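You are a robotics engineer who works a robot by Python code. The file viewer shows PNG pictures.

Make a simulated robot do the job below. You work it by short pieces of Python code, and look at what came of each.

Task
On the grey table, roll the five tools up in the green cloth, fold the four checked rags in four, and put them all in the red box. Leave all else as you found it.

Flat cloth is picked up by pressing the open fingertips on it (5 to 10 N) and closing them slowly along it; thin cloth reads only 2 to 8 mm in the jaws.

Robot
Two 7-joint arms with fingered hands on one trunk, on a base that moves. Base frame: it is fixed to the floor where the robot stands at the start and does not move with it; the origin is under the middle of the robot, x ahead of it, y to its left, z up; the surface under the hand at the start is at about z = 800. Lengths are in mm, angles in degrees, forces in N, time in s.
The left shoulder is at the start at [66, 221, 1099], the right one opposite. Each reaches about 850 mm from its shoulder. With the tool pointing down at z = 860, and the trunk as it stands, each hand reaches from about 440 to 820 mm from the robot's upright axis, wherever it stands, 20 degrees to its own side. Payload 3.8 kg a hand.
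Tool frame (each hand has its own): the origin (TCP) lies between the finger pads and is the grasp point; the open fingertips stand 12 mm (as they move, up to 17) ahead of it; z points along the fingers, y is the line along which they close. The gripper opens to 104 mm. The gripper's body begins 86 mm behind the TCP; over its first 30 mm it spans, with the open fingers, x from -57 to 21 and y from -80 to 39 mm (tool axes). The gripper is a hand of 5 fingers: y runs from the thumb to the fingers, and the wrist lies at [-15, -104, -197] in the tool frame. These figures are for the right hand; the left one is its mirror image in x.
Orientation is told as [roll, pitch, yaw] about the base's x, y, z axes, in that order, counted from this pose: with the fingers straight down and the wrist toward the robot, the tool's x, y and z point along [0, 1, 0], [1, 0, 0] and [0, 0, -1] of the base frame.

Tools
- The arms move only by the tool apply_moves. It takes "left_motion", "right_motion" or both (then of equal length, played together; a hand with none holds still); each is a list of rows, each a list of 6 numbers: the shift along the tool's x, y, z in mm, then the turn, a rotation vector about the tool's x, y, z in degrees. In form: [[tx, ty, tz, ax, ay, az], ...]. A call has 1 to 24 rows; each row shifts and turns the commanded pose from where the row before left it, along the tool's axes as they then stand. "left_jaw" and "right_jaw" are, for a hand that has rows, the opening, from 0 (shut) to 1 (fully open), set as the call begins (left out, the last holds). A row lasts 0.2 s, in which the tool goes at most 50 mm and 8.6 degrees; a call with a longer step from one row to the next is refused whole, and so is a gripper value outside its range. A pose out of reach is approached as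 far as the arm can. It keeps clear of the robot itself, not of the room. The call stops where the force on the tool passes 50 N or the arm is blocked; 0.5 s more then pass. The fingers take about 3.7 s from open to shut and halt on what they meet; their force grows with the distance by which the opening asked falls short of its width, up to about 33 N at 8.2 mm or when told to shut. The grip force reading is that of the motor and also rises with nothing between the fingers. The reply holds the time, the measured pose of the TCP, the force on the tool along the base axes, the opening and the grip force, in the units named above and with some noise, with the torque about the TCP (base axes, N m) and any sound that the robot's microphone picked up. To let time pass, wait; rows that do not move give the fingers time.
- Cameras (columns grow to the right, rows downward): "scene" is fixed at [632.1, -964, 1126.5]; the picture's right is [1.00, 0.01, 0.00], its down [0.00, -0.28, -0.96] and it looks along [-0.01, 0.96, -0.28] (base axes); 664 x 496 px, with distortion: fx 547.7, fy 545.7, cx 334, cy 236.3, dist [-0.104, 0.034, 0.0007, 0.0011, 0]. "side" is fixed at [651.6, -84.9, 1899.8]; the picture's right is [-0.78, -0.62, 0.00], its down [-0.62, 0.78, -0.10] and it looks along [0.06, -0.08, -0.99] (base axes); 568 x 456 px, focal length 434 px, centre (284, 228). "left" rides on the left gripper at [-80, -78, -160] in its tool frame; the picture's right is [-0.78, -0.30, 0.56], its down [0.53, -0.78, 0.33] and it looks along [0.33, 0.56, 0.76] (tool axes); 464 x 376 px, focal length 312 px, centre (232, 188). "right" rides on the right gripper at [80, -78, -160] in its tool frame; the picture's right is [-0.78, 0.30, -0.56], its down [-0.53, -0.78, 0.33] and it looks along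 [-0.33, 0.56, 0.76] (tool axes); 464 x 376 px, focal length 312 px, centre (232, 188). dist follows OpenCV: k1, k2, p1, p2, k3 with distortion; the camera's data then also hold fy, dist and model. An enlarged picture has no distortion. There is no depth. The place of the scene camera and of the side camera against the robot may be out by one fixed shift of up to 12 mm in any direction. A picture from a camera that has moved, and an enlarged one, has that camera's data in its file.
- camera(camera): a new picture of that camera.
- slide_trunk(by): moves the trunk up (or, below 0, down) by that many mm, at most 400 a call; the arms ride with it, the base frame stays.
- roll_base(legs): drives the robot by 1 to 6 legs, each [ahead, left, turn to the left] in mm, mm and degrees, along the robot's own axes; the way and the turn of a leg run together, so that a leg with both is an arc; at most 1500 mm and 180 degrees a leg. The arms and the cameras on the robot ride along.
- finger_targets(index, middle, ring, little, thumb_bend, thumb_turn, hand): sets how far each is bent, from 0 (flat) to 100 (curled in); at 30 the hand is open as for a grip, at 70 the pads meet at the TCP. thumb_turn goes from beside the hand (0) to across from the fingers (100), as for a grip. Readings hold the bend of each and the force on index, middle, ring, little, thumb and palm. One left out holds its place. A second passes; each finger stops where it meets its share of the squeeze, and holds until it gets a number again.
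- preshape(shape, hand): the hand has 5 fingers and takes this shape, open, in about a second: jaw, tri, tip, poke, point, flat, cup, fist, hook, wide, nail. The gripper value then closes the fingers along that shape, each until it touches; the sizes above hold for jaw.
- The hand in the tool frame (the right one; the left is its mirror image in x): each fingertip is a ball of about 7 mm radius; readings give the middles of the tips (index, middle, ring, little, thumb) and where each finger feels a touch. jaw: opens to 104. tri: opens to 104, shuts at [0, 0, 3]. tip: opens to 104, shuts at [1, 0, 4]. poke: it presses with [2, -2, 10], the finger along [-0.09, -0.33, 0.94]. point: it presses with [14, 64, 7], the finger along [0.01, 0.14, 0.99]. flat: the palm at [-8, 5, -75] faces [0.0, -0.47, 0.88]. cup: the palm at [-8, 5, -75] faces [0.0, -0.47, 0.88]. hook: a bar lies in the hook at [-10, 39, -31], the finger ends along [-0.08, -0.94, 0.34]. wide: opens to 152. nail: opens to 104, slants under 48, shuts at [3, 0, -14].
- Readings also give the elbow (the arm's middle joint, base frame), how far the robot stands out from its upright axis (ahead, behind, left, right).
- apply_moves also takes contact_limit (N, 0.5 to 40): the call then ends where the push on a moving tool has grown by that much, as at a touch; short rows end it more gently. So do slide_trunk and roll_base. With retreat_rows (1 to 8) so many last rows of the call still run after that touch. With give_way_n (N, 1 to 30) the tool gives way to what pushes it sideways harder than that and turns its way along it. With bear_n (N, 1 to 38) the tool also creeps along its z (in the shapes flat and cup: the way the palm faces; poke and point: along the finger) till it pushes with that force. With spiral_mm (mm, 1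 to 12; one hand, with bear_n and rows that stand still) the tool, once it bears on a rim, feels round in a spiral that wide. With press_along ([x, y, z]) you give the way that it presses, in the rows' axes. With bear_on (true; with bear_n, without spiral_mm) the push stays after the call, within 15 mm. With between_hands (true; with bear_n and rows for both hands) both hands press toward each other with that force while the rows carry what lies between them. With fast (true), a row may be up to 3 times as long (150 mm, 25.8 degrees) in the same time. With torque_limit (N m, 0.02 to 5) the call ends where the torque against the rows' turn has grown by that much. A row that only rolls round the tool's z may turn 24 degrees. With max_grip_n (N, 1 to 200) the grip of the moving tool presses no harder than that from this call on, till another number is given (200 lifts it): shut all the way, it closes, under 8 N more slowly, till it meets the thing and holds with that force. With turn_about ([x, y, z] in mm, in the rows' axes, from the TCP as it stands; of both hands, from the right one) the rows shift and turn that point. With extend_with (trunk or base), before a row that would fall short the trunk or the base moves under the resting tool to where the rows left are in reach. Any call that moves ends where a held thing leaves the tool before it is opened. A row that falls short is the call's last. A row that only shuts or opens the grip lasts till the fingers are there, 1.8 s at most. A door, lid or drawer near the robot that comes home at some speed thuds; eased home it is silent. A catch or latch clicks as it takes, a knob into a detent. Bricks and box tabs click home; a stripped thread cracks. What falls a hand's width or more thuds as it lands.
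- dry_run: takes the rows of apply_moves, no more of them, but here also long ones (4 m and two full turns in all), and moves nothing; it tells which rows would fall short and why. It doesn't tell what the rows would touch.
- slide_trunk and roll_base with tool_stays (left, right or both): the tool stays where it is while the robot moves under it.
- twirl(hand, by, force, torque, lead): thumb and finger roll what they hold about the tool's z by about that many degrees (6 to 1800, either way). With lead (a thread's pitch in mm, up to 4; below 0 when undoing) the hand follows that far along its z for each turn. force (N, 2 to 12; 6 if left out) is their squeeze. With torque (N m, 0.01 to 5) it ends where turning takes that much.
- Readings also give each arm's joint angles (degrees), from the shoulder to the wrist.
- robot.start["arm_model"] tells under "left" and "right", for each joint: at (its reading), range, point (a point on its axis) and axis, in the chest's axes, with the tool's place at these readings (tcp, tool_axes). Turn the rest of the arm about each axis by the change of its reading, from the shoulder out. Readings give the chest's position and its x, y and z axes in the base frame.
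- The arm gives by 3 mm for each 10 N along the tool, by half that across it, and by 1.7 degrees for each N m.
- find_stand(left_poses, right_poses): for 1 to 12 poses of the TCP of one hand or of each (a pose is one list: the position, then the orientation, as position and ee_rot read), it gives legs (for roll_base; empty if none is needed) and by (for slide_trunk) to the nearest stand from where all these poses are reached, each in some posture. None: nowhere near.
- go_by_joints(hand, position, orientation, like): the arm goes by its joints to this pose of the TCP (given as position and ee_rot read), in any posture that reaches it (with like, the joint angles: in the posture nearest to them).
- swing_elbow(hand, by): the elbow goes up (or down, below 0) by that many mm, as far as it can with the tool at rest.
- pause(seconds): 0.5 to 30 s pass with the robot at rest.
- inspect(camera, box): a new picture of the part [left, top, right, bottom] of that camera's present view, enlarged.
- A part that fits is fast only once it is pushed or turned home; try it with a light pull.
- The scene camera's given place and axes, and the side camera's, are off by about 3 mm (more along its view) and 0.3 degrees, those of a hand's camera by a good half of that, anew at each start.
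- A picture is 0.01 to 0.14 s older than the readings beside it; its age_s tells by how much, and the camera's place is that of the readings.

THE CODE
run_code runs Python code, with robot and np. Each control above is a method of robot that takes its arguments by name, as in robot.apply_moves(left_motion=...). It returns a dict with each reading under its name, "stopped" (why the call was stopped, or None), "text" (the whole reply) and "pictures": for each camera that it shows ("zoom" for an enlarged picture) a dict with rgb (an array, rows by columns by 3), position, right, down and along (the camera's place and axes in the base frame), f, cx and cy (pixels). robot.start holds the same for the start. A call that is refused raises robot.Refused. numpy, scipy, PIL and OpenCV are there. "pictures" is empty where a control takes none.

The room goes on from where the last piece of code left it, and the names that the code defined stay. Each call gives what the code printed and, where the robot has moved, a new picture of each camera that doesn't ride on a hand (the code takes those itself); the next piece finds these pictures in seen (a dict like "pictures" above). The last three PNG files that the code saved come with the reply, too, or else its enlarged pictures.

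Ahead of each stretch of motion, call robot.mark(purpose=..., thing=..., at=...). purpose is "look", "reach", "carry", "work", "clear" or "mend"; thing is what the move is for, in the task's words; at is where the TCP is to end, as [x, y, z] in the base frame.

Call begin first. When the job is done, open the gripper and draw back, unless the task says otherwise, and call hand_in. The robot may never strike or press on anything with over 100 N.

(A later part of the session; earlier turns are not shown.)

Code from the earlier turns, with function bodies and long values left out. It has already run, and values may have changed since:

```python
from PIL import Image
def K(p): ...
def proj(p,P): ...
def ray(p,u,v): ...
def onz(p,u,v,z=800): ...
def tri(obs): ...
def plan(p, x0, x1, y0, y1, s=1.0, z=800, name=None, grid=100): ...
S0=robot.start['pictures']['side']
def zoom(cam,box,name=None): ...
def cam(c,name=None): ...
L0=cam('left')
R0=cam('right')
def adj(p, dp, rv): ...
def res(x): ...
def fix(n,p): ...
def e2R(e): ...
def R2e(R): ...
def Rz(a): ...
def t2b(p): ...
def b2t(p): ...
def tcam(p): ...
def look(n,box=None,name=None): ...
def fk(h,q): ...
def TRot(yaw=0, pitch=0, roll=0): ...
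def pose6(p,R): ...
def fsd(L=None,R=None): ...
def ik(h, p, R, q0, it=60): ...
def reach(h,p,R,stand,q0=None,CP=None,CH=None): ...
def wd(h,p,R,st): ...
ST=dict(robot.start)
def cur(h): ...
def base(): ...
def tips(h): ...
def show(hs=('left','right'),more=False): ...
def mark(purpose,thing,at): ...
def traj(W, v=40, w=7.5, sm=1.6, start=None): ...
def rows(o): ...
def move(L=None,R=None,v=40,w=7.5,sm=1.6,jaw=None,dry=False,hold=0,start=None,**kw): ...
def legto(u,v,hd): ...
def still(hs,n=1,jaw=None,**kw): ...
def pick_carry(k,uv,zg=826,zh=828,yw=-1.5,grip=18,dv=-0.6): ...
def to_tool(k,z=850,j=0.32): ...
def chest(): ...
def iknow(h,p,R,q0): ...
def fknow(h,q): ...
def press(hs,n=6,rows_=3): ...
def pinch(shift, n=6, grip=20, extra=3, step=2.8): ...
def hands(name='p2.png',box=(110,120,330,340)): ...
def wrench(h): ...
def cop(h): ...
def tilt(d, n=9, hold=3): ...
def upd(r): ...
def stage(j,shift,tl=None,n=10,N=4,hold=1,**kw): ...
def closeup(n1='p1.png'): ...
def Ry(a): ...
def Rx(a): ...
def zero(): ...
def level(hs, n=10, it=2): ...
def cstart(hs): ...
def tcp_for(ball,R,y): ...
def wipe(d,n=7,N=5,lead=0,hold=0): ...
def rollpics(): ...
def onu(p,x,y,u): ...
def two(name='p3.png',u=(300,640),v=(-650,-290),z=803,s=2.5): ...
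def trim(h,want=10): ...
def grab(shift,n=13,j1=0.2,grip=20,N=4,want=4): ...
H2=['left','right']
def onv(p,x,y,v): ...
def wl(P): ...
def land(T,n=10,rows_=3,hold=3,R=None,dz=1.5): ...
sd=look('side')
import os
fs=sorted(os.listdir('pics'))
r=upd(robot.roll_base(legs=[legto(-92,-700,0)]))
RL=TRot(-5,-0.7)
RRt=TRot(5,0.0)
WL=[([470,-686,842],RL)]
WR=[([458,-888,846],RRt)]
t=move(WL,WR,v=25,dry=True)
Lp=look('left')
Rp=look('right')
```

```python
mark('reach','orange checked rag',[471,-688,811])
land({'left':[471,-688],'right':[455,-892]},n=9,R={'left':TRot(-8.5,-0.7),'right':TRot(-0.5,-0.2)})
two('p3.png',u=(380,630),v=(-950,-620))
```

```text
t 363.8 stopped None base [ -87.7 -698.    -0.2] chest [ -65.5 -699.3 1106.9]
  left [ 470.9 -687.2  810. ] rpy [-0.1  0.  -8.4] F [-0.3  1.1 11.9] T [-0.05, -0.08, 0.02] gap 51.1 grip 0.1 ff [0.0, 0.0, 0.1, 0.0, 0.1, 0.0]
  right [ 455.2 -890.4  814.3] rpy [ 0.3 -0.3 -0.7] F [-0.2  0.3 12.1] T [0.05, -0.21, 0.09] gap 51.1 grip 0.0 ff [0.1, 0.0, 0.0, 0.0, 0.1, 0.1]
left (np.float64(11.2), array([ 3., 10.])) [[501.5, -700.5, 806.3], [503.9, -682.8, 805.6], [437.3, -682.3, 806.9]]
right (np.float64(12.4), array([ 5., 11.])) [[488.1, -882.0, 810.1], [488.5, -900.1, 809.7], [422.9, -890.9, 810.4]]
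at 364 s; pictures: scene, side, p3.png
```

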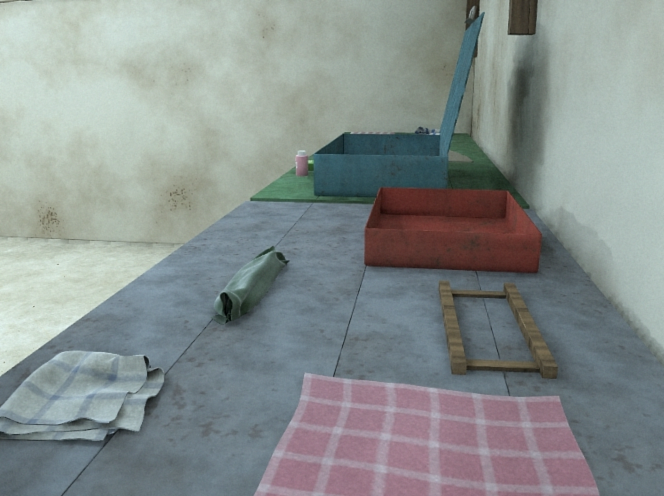

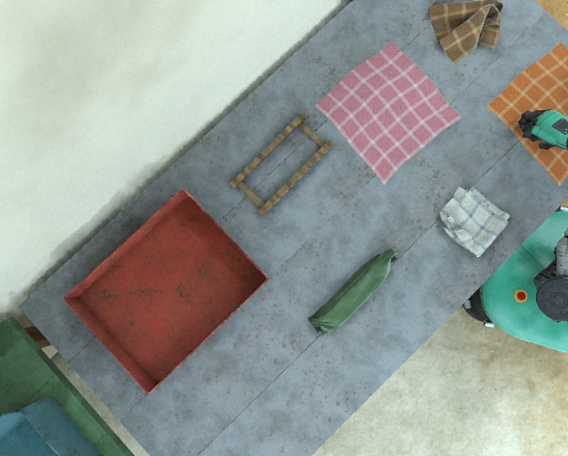

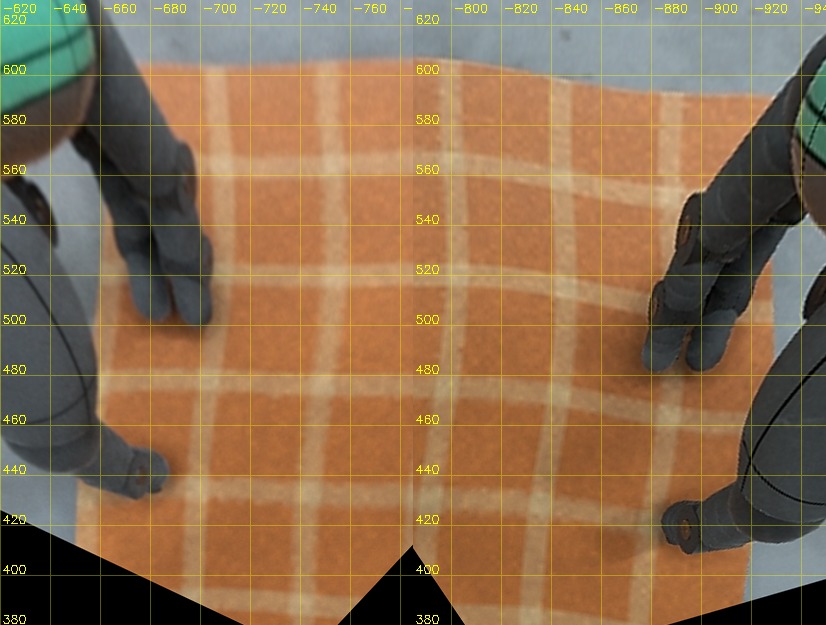

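```python
mark('work','orange checked rag',[385,-575,955])
d={h:trim(h,8) for h in H2}
stage(0.22,{h:[0,0,0] for h in H2},d,n=11,N=4,hold=0)
stage(0,{h:[0,0,0] for h in H2},n=7,N=2,hold=2,max_grip_n=20)
two('p3.png',u=(340,630),v=(-950,-620))
closeup('p1.png')
pl,Rl=cur('left');pr,Rr=cur('right')
ok=min(ST[h+'_finger_gap'] for h in H2)>1.5
D=np.linalg.norm((pl-pr)[:2])+1.5; print(D,ok)
if ok:
    WL=[(pl+[-2,0,45],None),([445,-665,935],TRot(-7,0)),([384,-572,954],TRot(-4,0))]
    WR=[(pr+[-2,-1,45],None),([434,-665-D,939],TRot(1,0)),([384,-572-D,958],TRot(4,0))]
    move(WL,WR,v=[14,24,24],sm=2,start=cstart(H2),hold=2)
    show()
    Lp=look('left');Rp=look('right')
    Image.fromarray(np.hstack([Lp['rgb'],Rp['rgb']])).save('h.png')
```

```text
press left 11.2 [ 3. 10.] z 810.0 ff [0.0, 0.0, 0.1, 0.0, 0.1, 0.0] trim 0.04
  press right 12.4 [ 5. 11.] z 814.3 ff [0.1, 0.0, 0.0, 0.0, 0.1, 0.1] trim 0.06
STOPPED: stopped in row 4 (left hand): the held thing left the tool; the commanded pose is now the measured one
t 365.5 stopped stopped in row 4 (left hand): the held thing left the tool; the commanded pose is now the measured one base [ -87.7 -698.    -0.2] chest [ -64.1 -699.7 1107. ]
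  left [ 471.5 -688.7  811. ] rpy [-0.3 -0.2 -8.6] F [-1.5  0.5  6. ] T [-0.14, -0.1, -0.05] gap 20.8 grip 0.0 ff [0.1, 0.0, 0.0, 0.0, 0.0, 0.0]
  right [ 455.3 -890.3  813.4] rpy [ 0.4 -0.1 -0.8] F [-0.6  0.4  1.2] T [0.01, -0.1, -0.01] gap 15.5 grip 4.9 ff [0.0, 0.1, 0.1, 0.0, 0.0, 0.0]
left (np.float64(5.3), array([-9., 28.])) None [[-8.9, 21.0, 6.1], [8.7, 19.6, 4.0], [0.4, -21.9, 4.0]]
right (np.float64(1.5), array([15., 11.])) None [[7.7, 9.9, 3.6], [-9.1, 10.8, 1.6], [0.7, -11.6, 1.1]]
t 368.0 stopped None base [ -87.7 -698.    -0.2] chest [ -64.6 -699.5 1107.2]
  left [ 471.6 -688.3  810.8] rpy [-0.3 -0.2 -8.5] F [0.2 1.  7.1] T [-0.09, 0.01, -0.01] gap 0.0 grip 19.5 ff [0.1, 0.0, 0.1, 0.0, 0.1, 0.0]
  right [ 455.9 -890.6  814.2] rpy [ 0.5 -0.3 -0.8] F [-0.4 -0.5  8. ] T [0.07, -0.14, -0.01] gap 0.0 grip 20.3 ff [0.0, 0.0, 0.1, 0.1, 0.0, 0.1]
left (np.float64(6.4), array([-3.,  6.])) None [[-10.3, 0.5, 4.2], [8.9, 3.4, 5.0], [0.5, -7.1, 4.1]]
right (np.float64(8.3), array([10.,  7.])) None [[11.1, 5.3, 4.0], [-5.6, 5.7, 3.2], [2.0, -9.0, 1.9]]
204.41712594061642 False
at 368 s; pictures: scene, side, p3.png, p1.png
```

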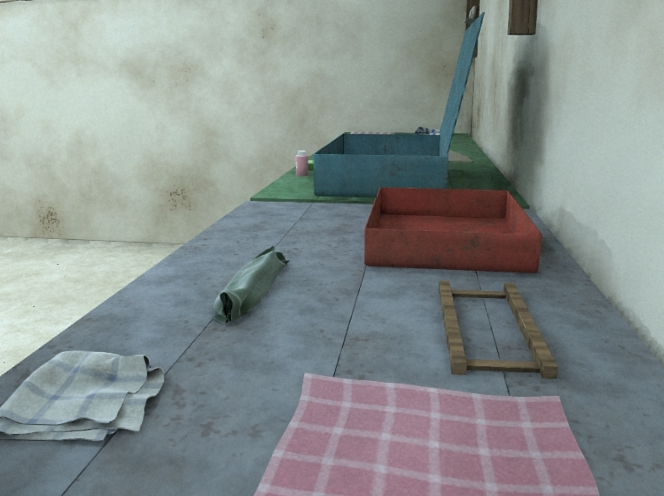

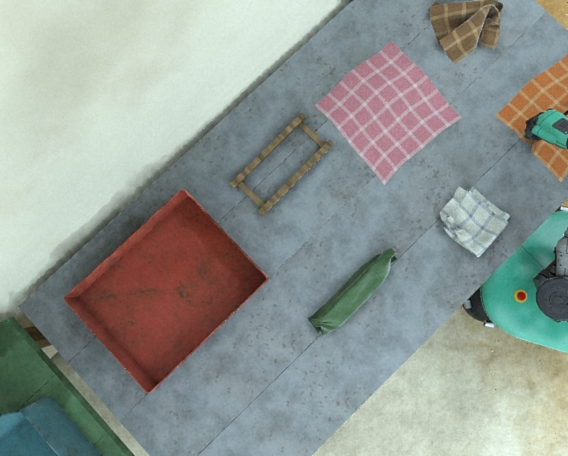

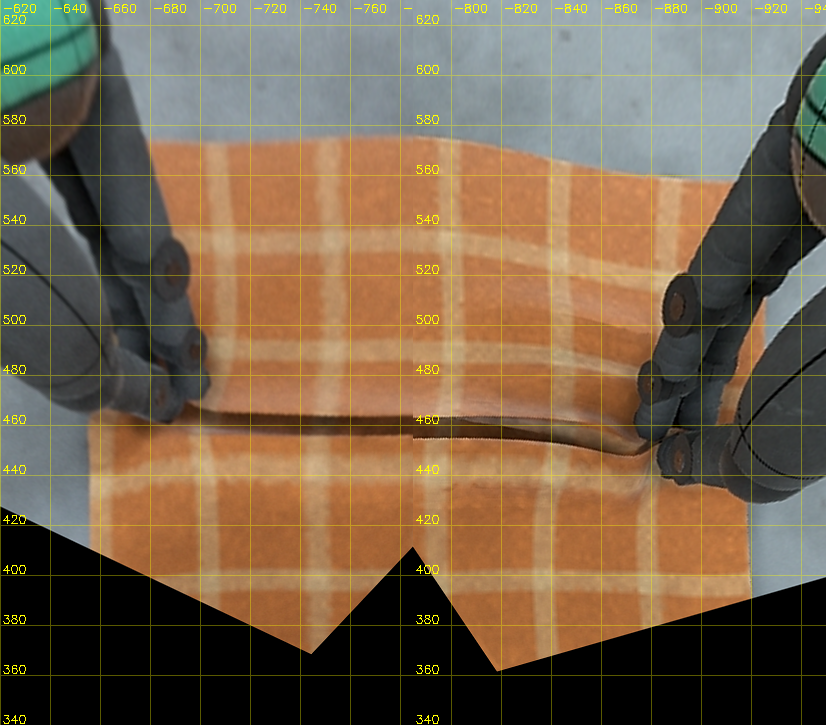

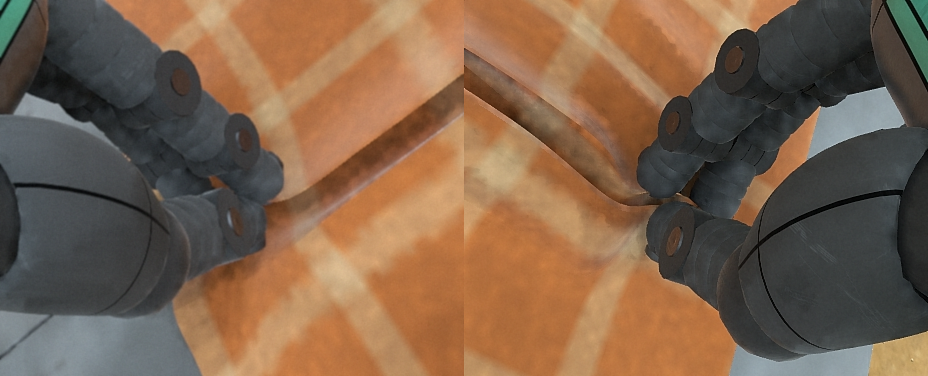

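```python
a=look('left',[190,180,330,300]);b=look('right',[134,180,274,300])
pl,Rl=cur('left');pr,Rr=cur('right')
move([(pl+[-1,0,35],None)],[(pr+[-1,0,35],None)],v=10,start=cstart(H2))
show()
c=look('left',[170,140,370,320]);d=look('right',[94,140,294,320])
Image.fromarray(np.vstack([np.hstack([a['rgb'],b['rgb']]),np.hstack([c['rgb'],d['rgb']])])).save('h.png')
two('p3.png',u=(340,630),v=(-950,-620))
p=look('side',[480,40,568,190],'a.png')
```

```text
t 369.8 stopped None base [ -87.7 -697.9   -0.2] chest [ -62.7 -699.7 1107.2]
  left [ 471.2 -688.5  846. ] rpy [-0.2  0.1 -8.5] F [-0.1 -0.1  0. ] T [-0.07, -0.0, -0.02] gap 0.0 grip 20.3 ff [0.1, 0.0, 0.0, 0.0, 0.0, 0.1]
  right [ 455.3 -889.9  849.7] rpy [ 0.4  0.1 -0.7] F [-0.6  0.2 -0.5] T [0.08, -0.11, 0.01] gap 0.0 grip 20.4 ff [0.1, 0.1, 0.0, 0.0, 0.0, 0.0]
at 374 s; pictures: scene, side, h.png, p3.png, a.png
```

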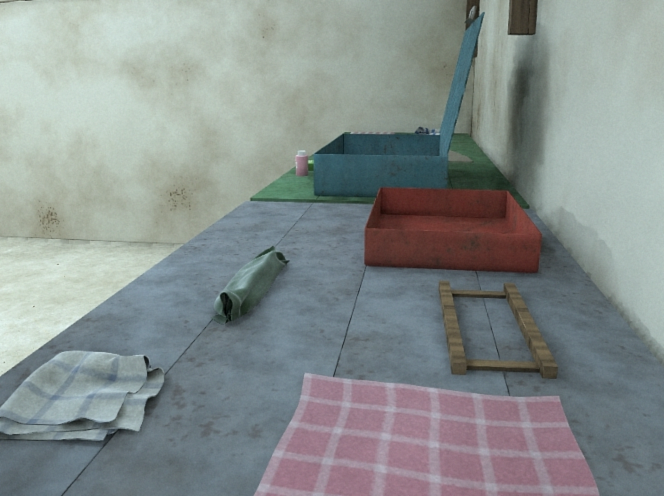

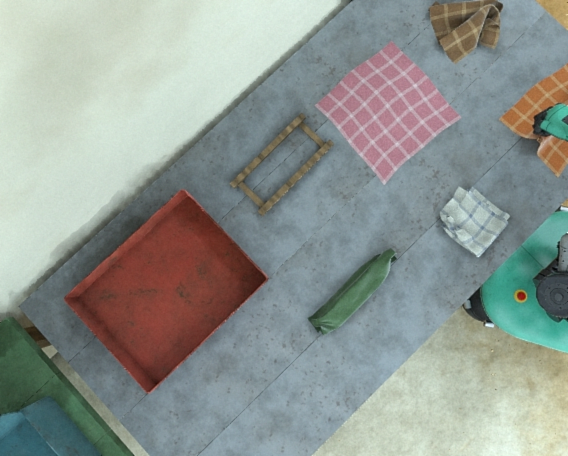

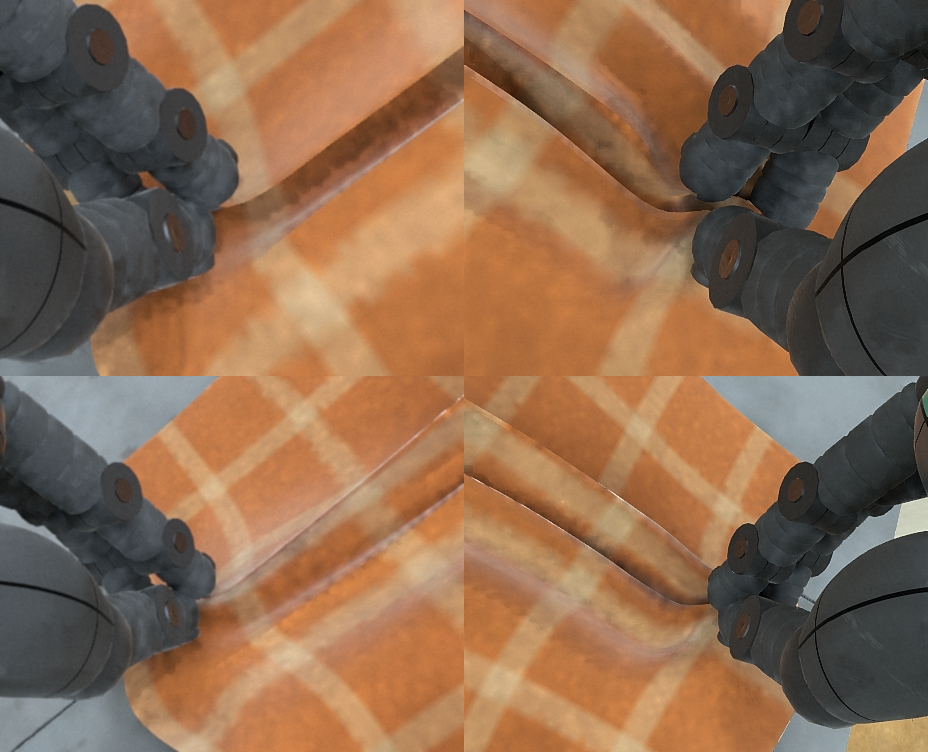

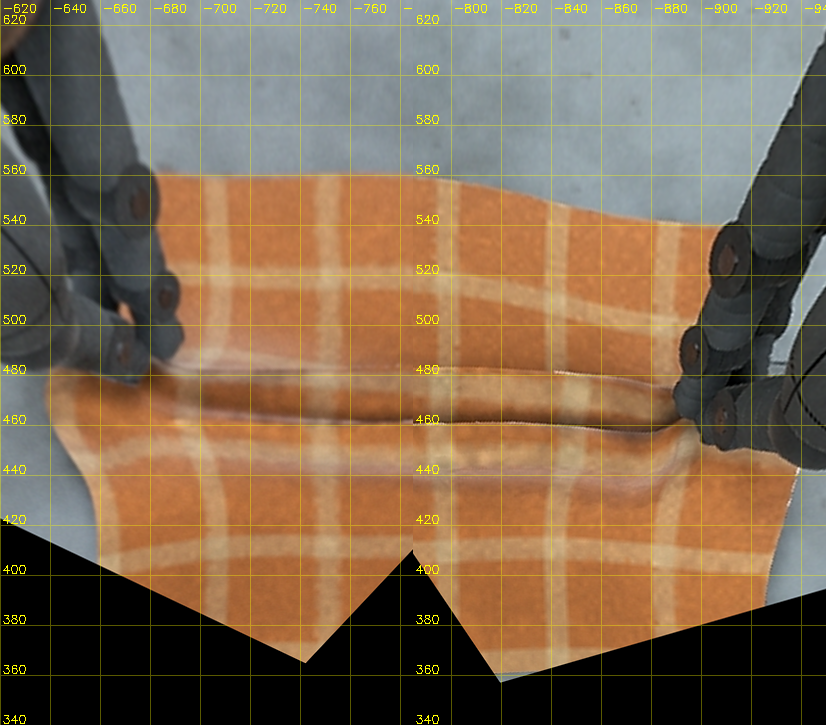

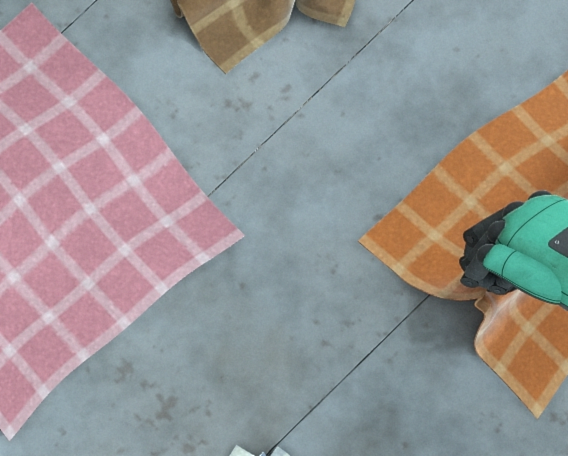

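```python
mark('mend','orange checked rag',[452,-686,813])
pl,Rl=cur('left');pr,Rr=cur('right')
move([([474,-688.5,813],None)],[([458,-890,817],None)],v=12)
move([([456,-686,813],TRot(-8.5,-2))],[([440,-890,817],TRot(-0.5,-1.5))],v=3,sm=1,jaw=0.44)
zero();show()
for h in H2: print(tips(h)[[0,1,4]].round(1).tolist())
c=look('left',[170,140,370,320]);d=look('right',[94,140,294,320])
Image.fromarray(np.hstack([c['rgb'],d['rgb']])).save('h.png')
two('p3.png',u=(340,630),v=(-950,-620))
```

```text
t 377.3 stopped None base [ -87.7 -697.9   -0.2] chest [ -62.9 -699.8 1107. ]
  left [ 456.3 -686.2  813.1] rpy [-0.3  1.9 -8.5] F [0.  0.4 0.4] T [-0.06, 0.03, -0.03] gap 46.8 grip 0.0 ff [0.0, 0.1, 0.1, 0.1, 0.0, 0.0]
  right [ 440.4 -890.7  815.1] rpy [-0.2  1.3 -0.8] F [-0.6  0.   0.5] T [0.0, -0.15, 0.0] gap 46.3 grip 0.0 ff [0.0, 0.0, 0.0, 0.1, 0.0, 0.0]
[[484.8, -700.0, 808.7], [487.1, -681.5, 807.7], [425.3, -682.0, 811.7]]
[[469.3, -882.1, 810.1], [471.0, -899.7, 809.6], [409.0, -890.8, 812.9]]
at 377 s; pictures: scene, side, h.png, p3.png
```

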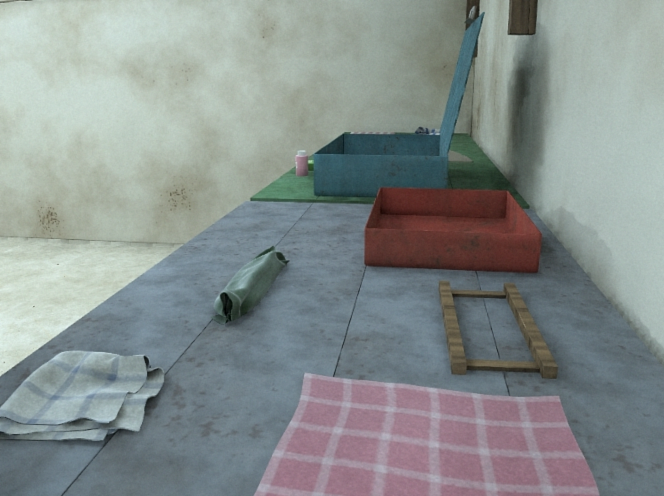

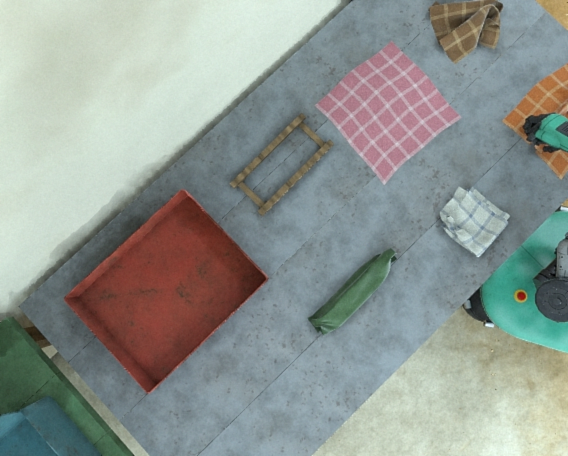

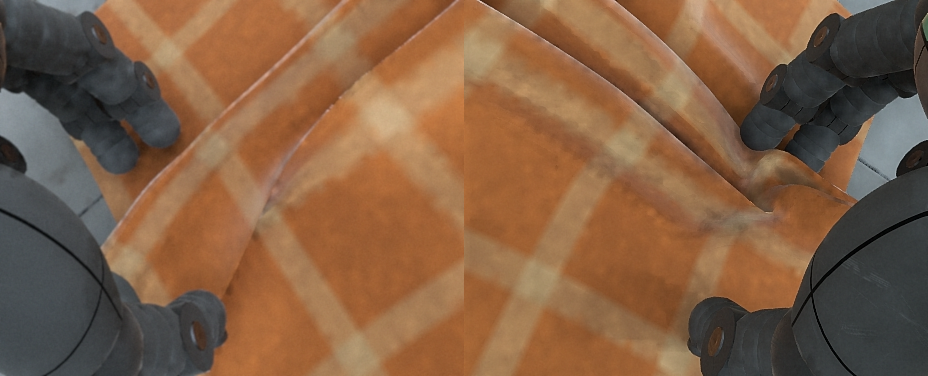

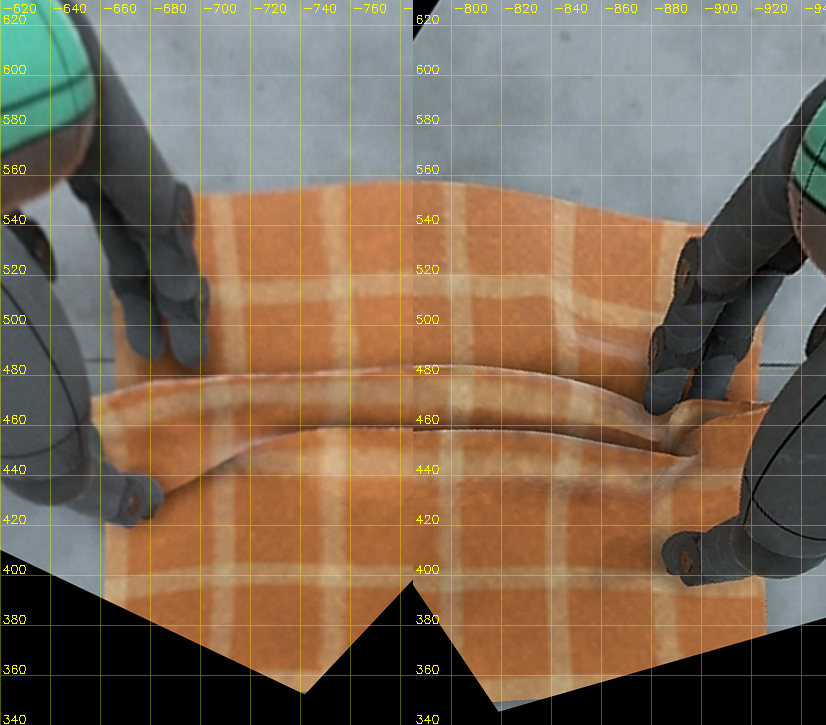

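```python
def ftp(h): return np.mean(np.array(ST[h+'_fingertips'])[[0,1]],0)
Rw={'left':TRot(-7,-22),'right':TRot(0,-22)}
F0={'left':np.array([490,-691,807.5]),'right':np.array([476,-891,811.])}
W={h:[(F0[h]-Rw[h]@ftp(h),Rw[h])] for h in H2}
t=move(W['left']+[(W['left'][0][0]+[88,-4,0],None)],W['right']+[(W['right'][0][0]+[94,-4,0],None)],dry=True,v=20)
if 'every row' in t:
    mark('mend','orange checked rag',W['left'][0][0]+[85,0,0])
    move(W['left'],W['right'],v=12,w=6,sm=1)
    zero()
    wipe({'left':[82,-5,0],'right':[92,-5,0]},n=4,N=8,lead=2)
for h in H2: print(tips(h)[[0,1,4]].round(1).tolist(),cop(h))
two('p3.png',u=(340,680),v=(-950,-620))
Lp=look('left');Rp=look('right')
Image.fromarray(np.hstack([Lp['rgb'],Rp['rgb']])).save('h.png')
```

```text
9 rows: ['every row is in reach']
t 381.4 stopped None base [ -87.7 -697.9   -0.2] chest [ -64.4 -699.4 1107.4]
  left [ 544.7 -692.4  821.7] rpy [ 0.1 21.9 -7.2] F [-1.   0.4  4.3] T [-0.1, -0.06, -0.02] gap 47.1 grip 0.0 ff [0.1, 0.0, 0.1, 0.0, 0.1, 0.0]
  right [ 540.1 -894.8  825.2] rpy [ 0.4 22.1  0.5] F [-2.1 -0.   4.5] T [-0.01, -0.26, -0.01] gap 46.1 grip 0.0 ff [0.0, 0.1, 0.1, 0.1, 0.1, 0.0]
[[571.1, -704.2, 806.1], [573.2, -686.6, 806.3], [515.0, -689.0, 831.1]] (np.float64(4.0), array([-3., 25.]))
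[[567.5, -885.5, 809.7], [567.8, -903.9, 809.6], [510.0, -895.6, 834.3]] (np.float64(5.2), array([-9., 19.]))
at 381 s; pictures: scene, side, p3.png, h.png
```

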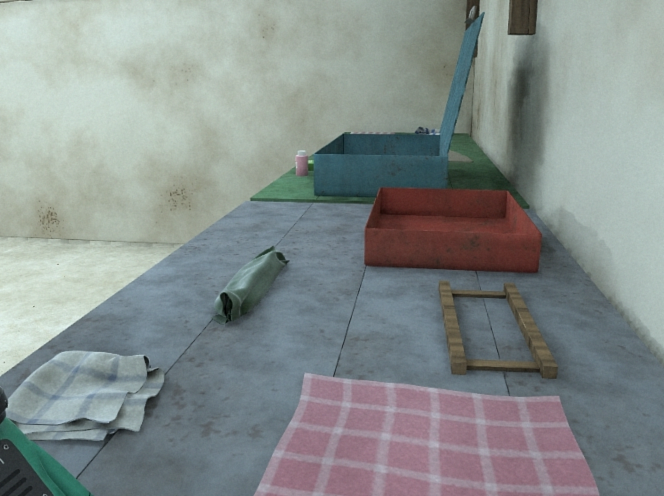

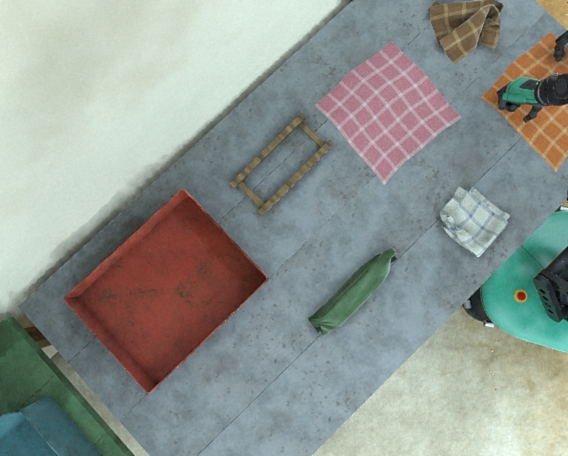

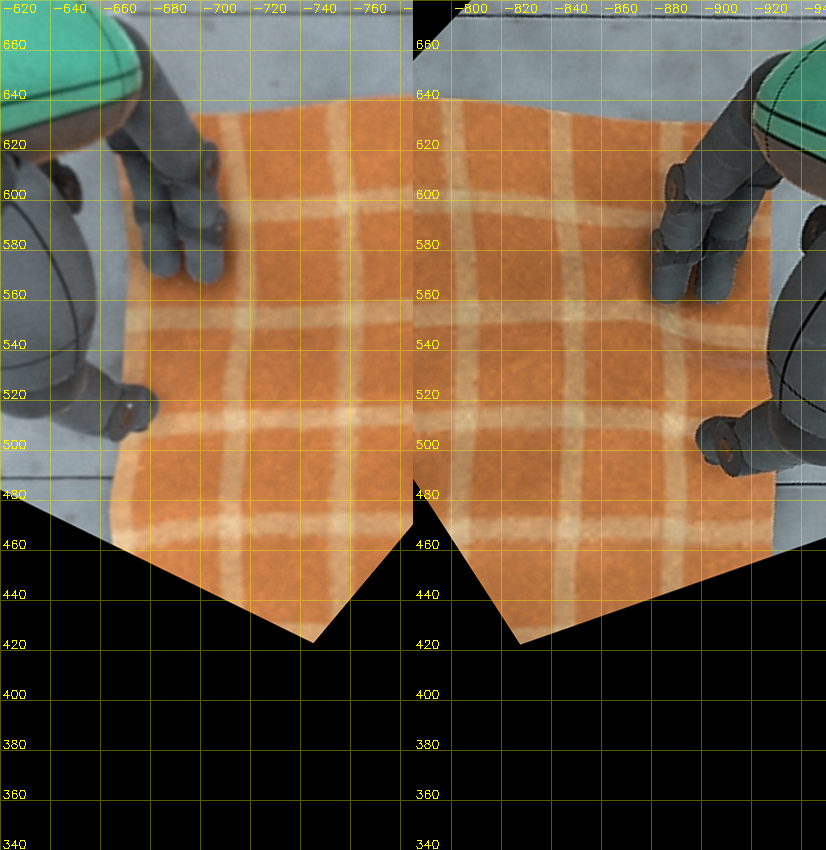

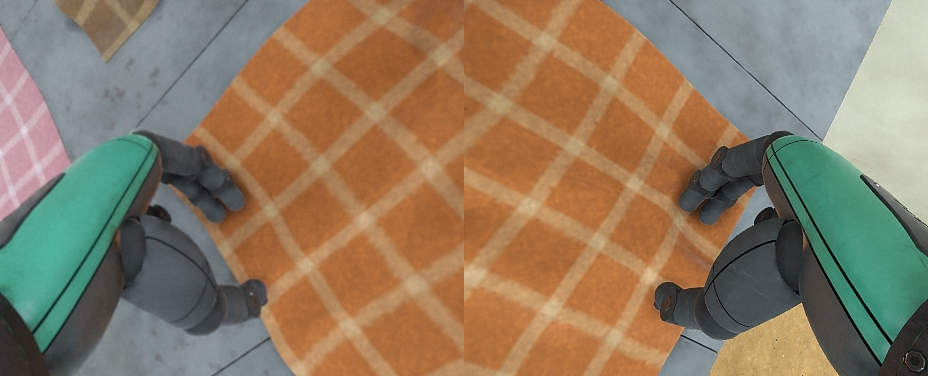

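```python
RL=TRot(-5.5,-0.6); RRt=TRot(5.5,-0.1)
mark('mend','orange checked rag',[502,-698,811])
pl,Rl=cur('left');pr,Rr=cur('right')
move([(pl+[-2,0,12],None),([504,-698,824],RL)],[(pr+[-2,0,12],None),([504,-897,828],RRt)],v=[10,14],w=6,start=cstart(H2),sm=1.2)
zero()
land({'left':[502,-698],'right':[502,-897]},n=8,rows_=2)
two('p3.png',u=(400,660),v=(-950,-620))
d={h:trim(h,5) for h in H2}
stage(0.3,{h:[-8,0,0] for h in H2},d,n=9,N=3,hold=0)
closeup('p1.png')
```

```text
t 384.8 stopped None base [ -87.7 -697.9   -0.2] chest [ -65.1 -699.3 1107.3]
  left [ 502.  -698.1  810.5] rpy [ 0.   0.2 -5.4] F [0.8 1.2 9.7] T [-0.07, -0.11, -0.03] gap 43.9 grip 0.1 ff [0.0, 0.0, 0.1, 0.0, 0.0, 0.1]
  right [ 502.3 -896.4  814.2] rpy [-0.  -0.1  5.2] F [ 0.8 -1.   9.2] T [0.01, -0.16, -0.06] gap 46.4 grip 0.0 ff [0.1, 0.1, 0.1, 0.1, 0.0, 0.0]
left (np.float64(9.2), array([ 0., 16.])) [[530.1, -709.4, 806.3], [530.9, -692.7, 806.2], [470.8, -695.6, 808.2]]
right (np.float64(9.8), array([-4.,  1.])) [[531.0, -884.1, 810.9], [533.0, -902.8, 810.2], [471.1, -899.8, 811.2]]
  press left 9.2 [ 0. 16.] z 810.5 ff [0.0, 0.0, 0.1, 0.0, 0.0, 0.1] trim 0.17
  press right 9.8 [-4.  1.] z 814.2 ff [0.1, 0.1, 0.1, 0.1, 0.0, 0.0] trim -0.07
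t 386.0 stopped None base [ -87.7 -697.9   -0.2] chest [ -63.9 -699.6 1107.2]
  left [ 494.3 -697.8  808.5] rpy [-0.1  0.4 -5.4] F [0.9 0.4 7.1] T [-0.15, -0.09, -0.02] gap 21.1 grip 4.6 ff [0.1, 0.0, 0.0, 0.1, 0.1, 0.1]
  right [ 495.  -895.9  811.9] rpy [ 0.1 -0.1  5.3] F [0.6 1.  5.9] T [0.02, -0.19, -0.02] gap 24.3 grip 9.3 ff [0.0, 0.1, 0.0, 0.0, 0.0, 0.1]
left (np.float64(6.6), array([-11.,  20.])) None [[-7.6, 12.2, 2.4], [9.1, 13.9, 0.8], [-0.5, -6.3, -0.2]]
right (np.float64(6.5), array([-6.,  6.])) None [[6.8, 13.6, 1.2], [-9.4, 13.5, 0.0], [1.6, -3.1, -3.4]]
at 387 s; pictures: scene, side, p3.png, p1.png
```

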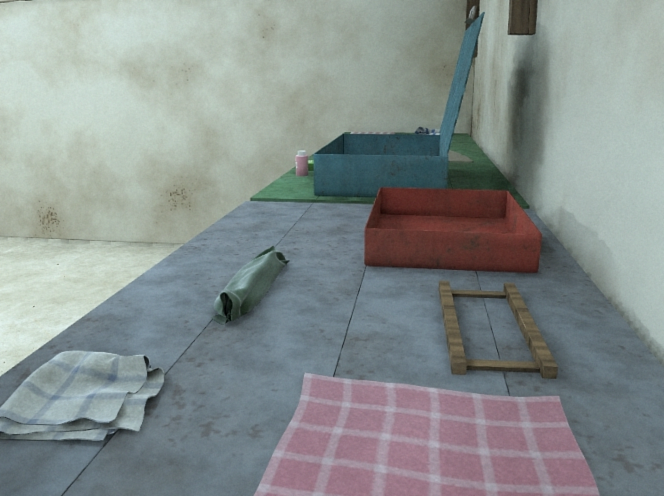

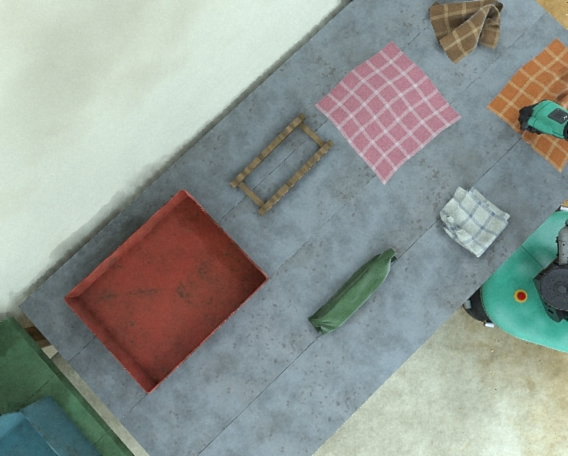

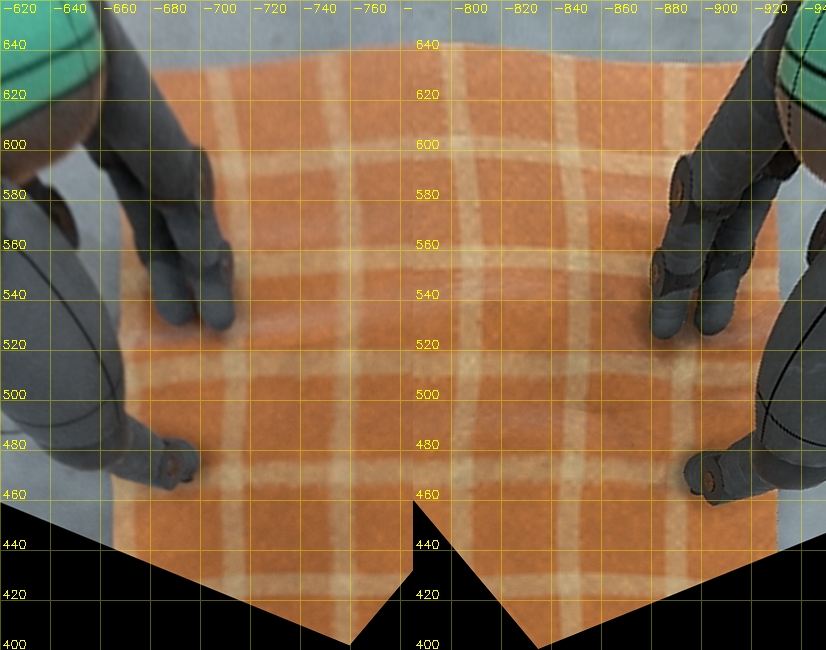

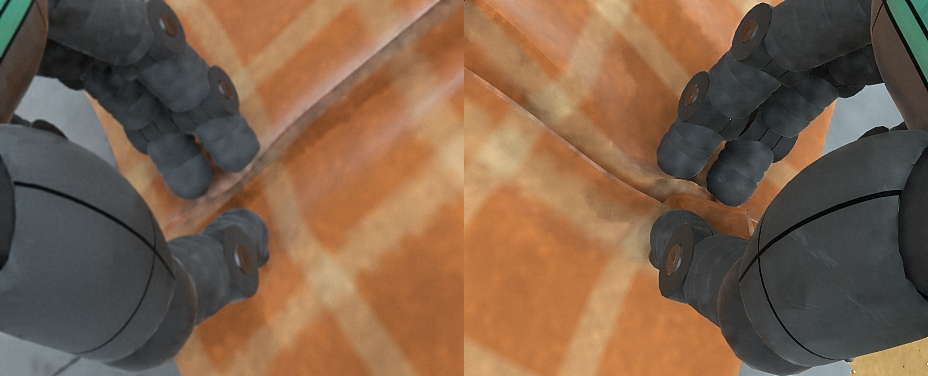

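```python
a=look('left',[190,170,350,300]);b=look('right',[114,170,274,300])
Image.fromarray(np.hstack([a['rgb'],b['rgb']])).resize((1856,752),Image.LANCZOS).save('h.png')
two('p3.png',u=(400,660),v=(-950,-620),s=3)
p=look('side',[490,80,568,180],'a.png')
```

```text
at 387 s; pictures: h.png, p3.png, a.png
```

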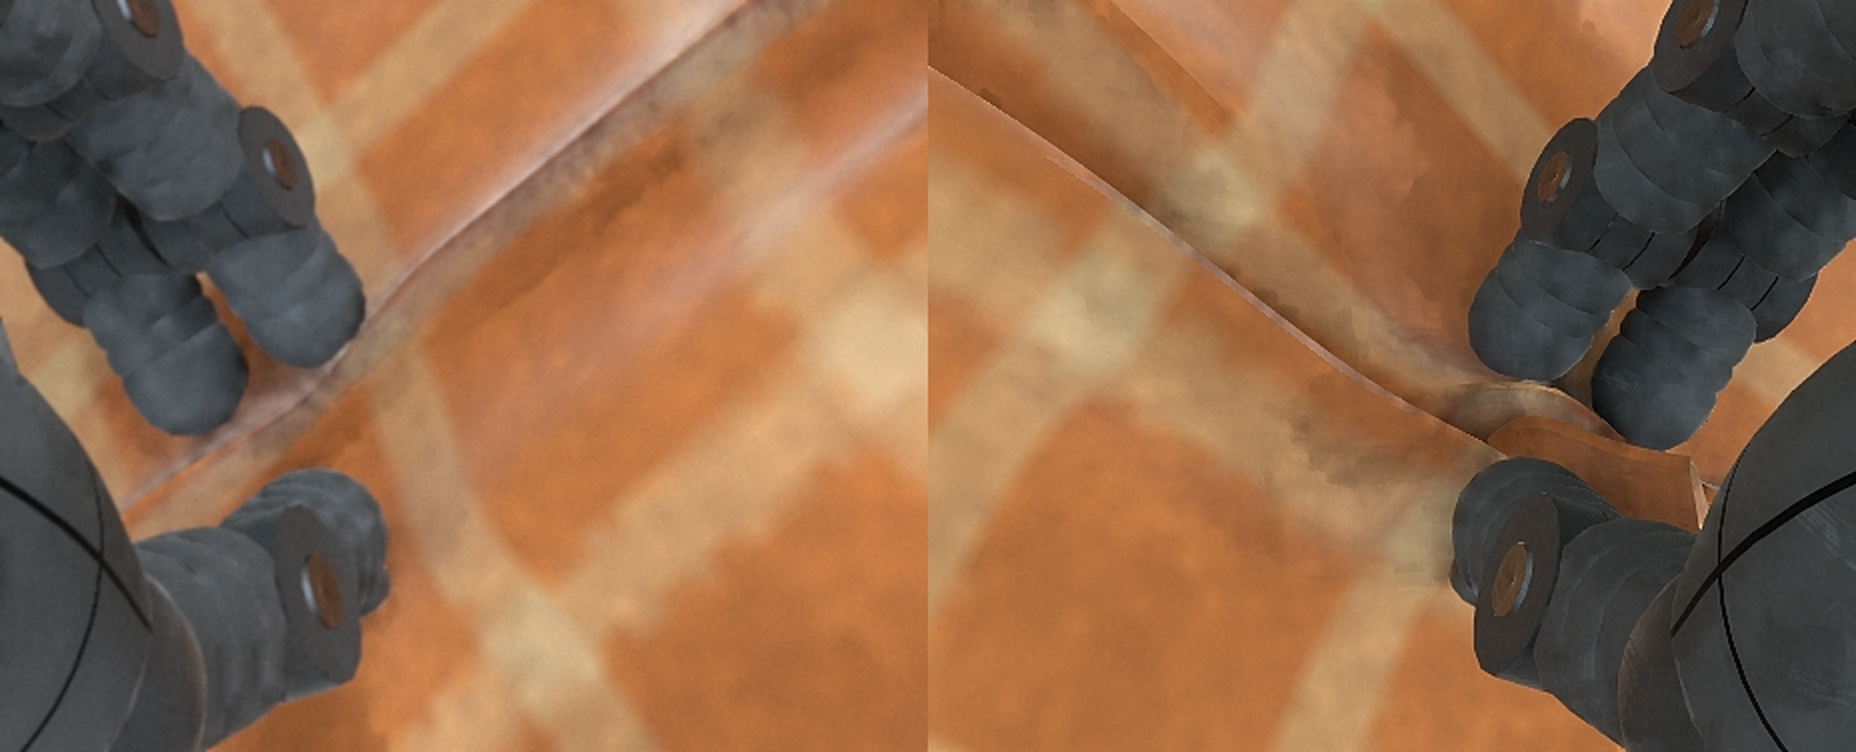

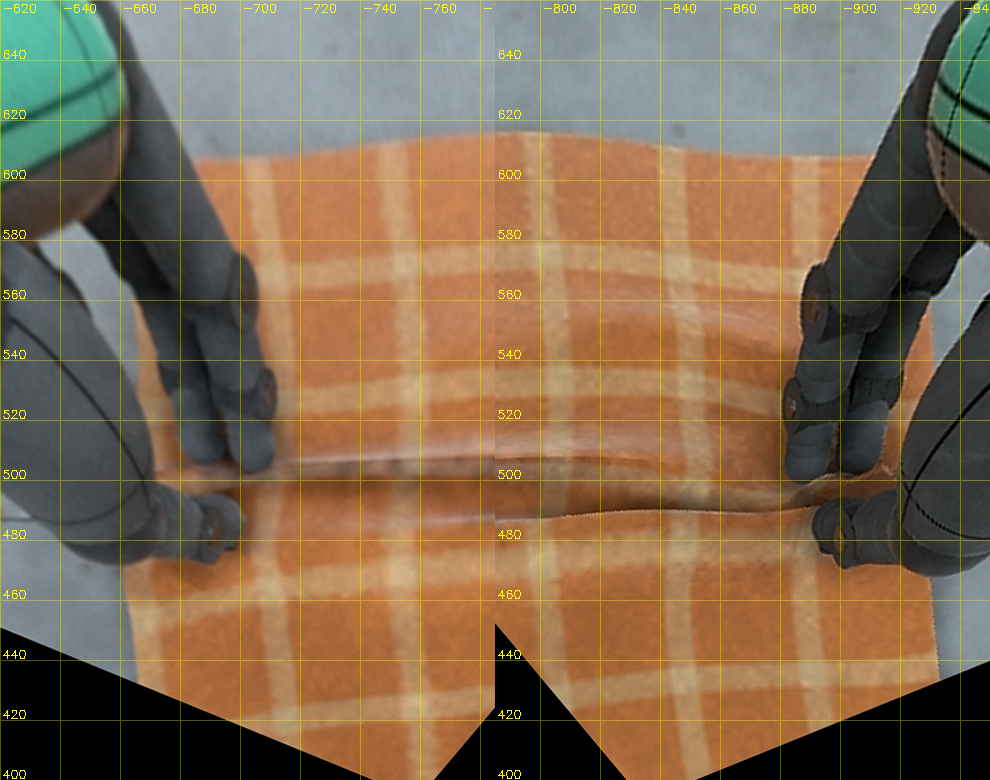

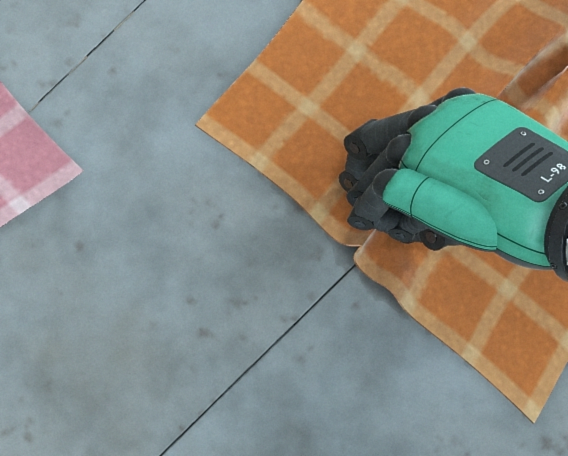

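```python
Rw={'left':TRot(-5.5,-24),'right':TRot(5.5,-24)}
f0=np.array([0,22.,4])
F0={h:np.r_[tips(h)[[0,1]].mean(0)[:2]+[4,0],z] for h,z in (('left',807.8),('right',811.3))}
W={h:[(F0[h]-Rw[h]@f0,Rw[h])] for h in H2}
mark('mend','orange checked rag',W['left'][0][0]+[45,0,0])
move(W['left'],W['right'],v=12,w=6.5,sm=1,start=cstart(H2),jaw=0.28)
zero()
wipe({'left':[38,0,0],'right':[52,0,0]},n=3.5,N=5,lead=2)
for h in H2: print(tips(h)[[0,1,4]].round(1).tolist(),cop(h))
two('p3.png',u=(400,680),v=(-950,-620))
```

```text
t 390.4 stopped None base [ -87.7 -698.    -0.2] chest [ -64.5 -699.5 1107.1]
  left [ 529.3 -696.9  818.9] rpy [ 0.3 24.1 -5.4] F [-0.7  0.3  3.5] T [-0.07, 0.01, -0.02] gap 28.7 grip 0.1 ff [0.1, 0.0, 0.0, 0.1, 0.1, 0.0]
  right [ 544.8 -897.6  821.7] rpy [-0.2 24.2  5.5] F [-2.4 -0.4  4.9] T [0.1, -0.18, 0.01] gap 26.4 grip 0.1 ff [0.0, 0.0, 0.0, 0.1, 0.0, 0.0]
[[545.4, -707.6, 806.1], [548.6, -689.8, 806.0], [508.0, -694.5, 824.6]] (np.float64(3.5), array([ 1., 13.]))
[[560.5, -886.9, 810.0], [564.1, -903.8, 809.0], [523.0, -900.4, 828.2]] (np.float64(5.4), array([17.,  6.]))
at 390 s; pictures: scene, side, p3.png
```

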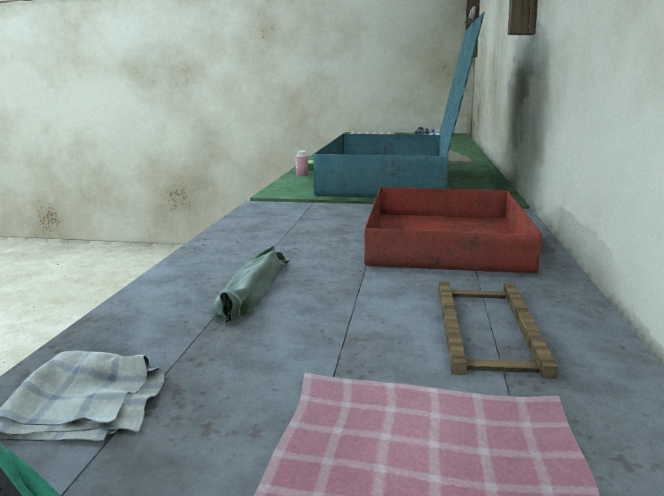

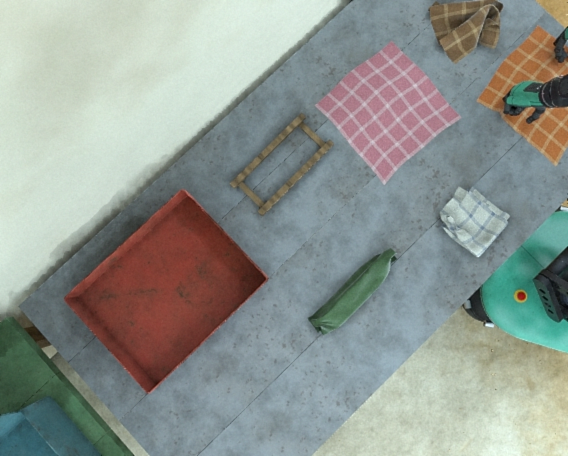

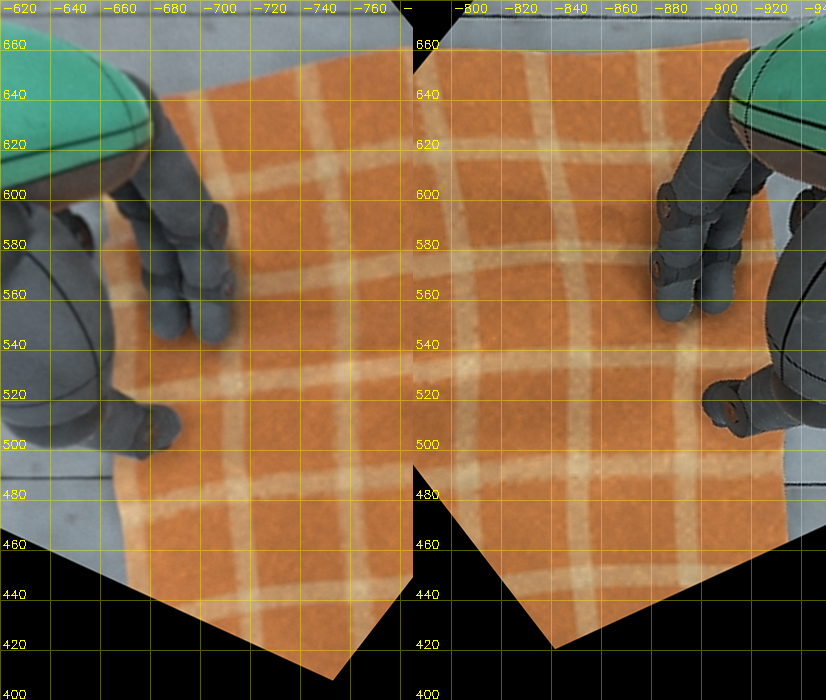

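```python
RL=TRot(-1.5,-0.5); RRt=TRot(9.5,-0.3)
mark('mend','orange checked rag',[515,-698,811])
pl,Rl=cur('left');pr,Rr=cur('right')
move([(pl+[-1,0,8],None),([517,-698,820],RL)],[(pr+[-1,0,8],None),([530,-897,824],RRt)],v=[8,14],w=6.5,start=cstart(H2),sm=1.2)
zero()
land({'left':[515,-698],'right':[528,-897]},n=6,rows_=2)
two('p3.png',u=(400,680),v=(-950,-620))
closeup('p1.png')
```

```text
t 393.7 stopped None base [ -87.7 -697.9   -0.2] chest [ -64.4 -699.6 1107.1]
  left [ 514.5 -699.   810.6] rpy [-0.2  0.4 -1.4] F [0.4 0.1 8. ] T [-0.11, -0.15, -0.03] gap 28.3 grip 0.0 ff [0.0, 0.0, 0.0, 0.1, 0.0, 0.1]
  right [ 528.5 -896.7  814.6] rpy [0.1 0.  9.4] F [ 0.2 -0.8  6.7] T [0.08, -0.24, -0.05] gap 28.6 grip 0.1 ff [0.1, 0.0, 0.0, 0.0, 0.0, 0.1]
left (np.float64(7.6), array([-3., 22.])) [[535.0, -707.5, 806.0], [536.8, -690.6, 806.2], [492.5, -698.0, 807.3]]
right (np.float64(6.8), array([11., 19.])) [[548.6, -884.5, 810.7], [551.9, -900.8, 811.0], [506.2, -901.1, 811.5]]
at 394 s; pictures: scene, side, p3.png, p1.png
```

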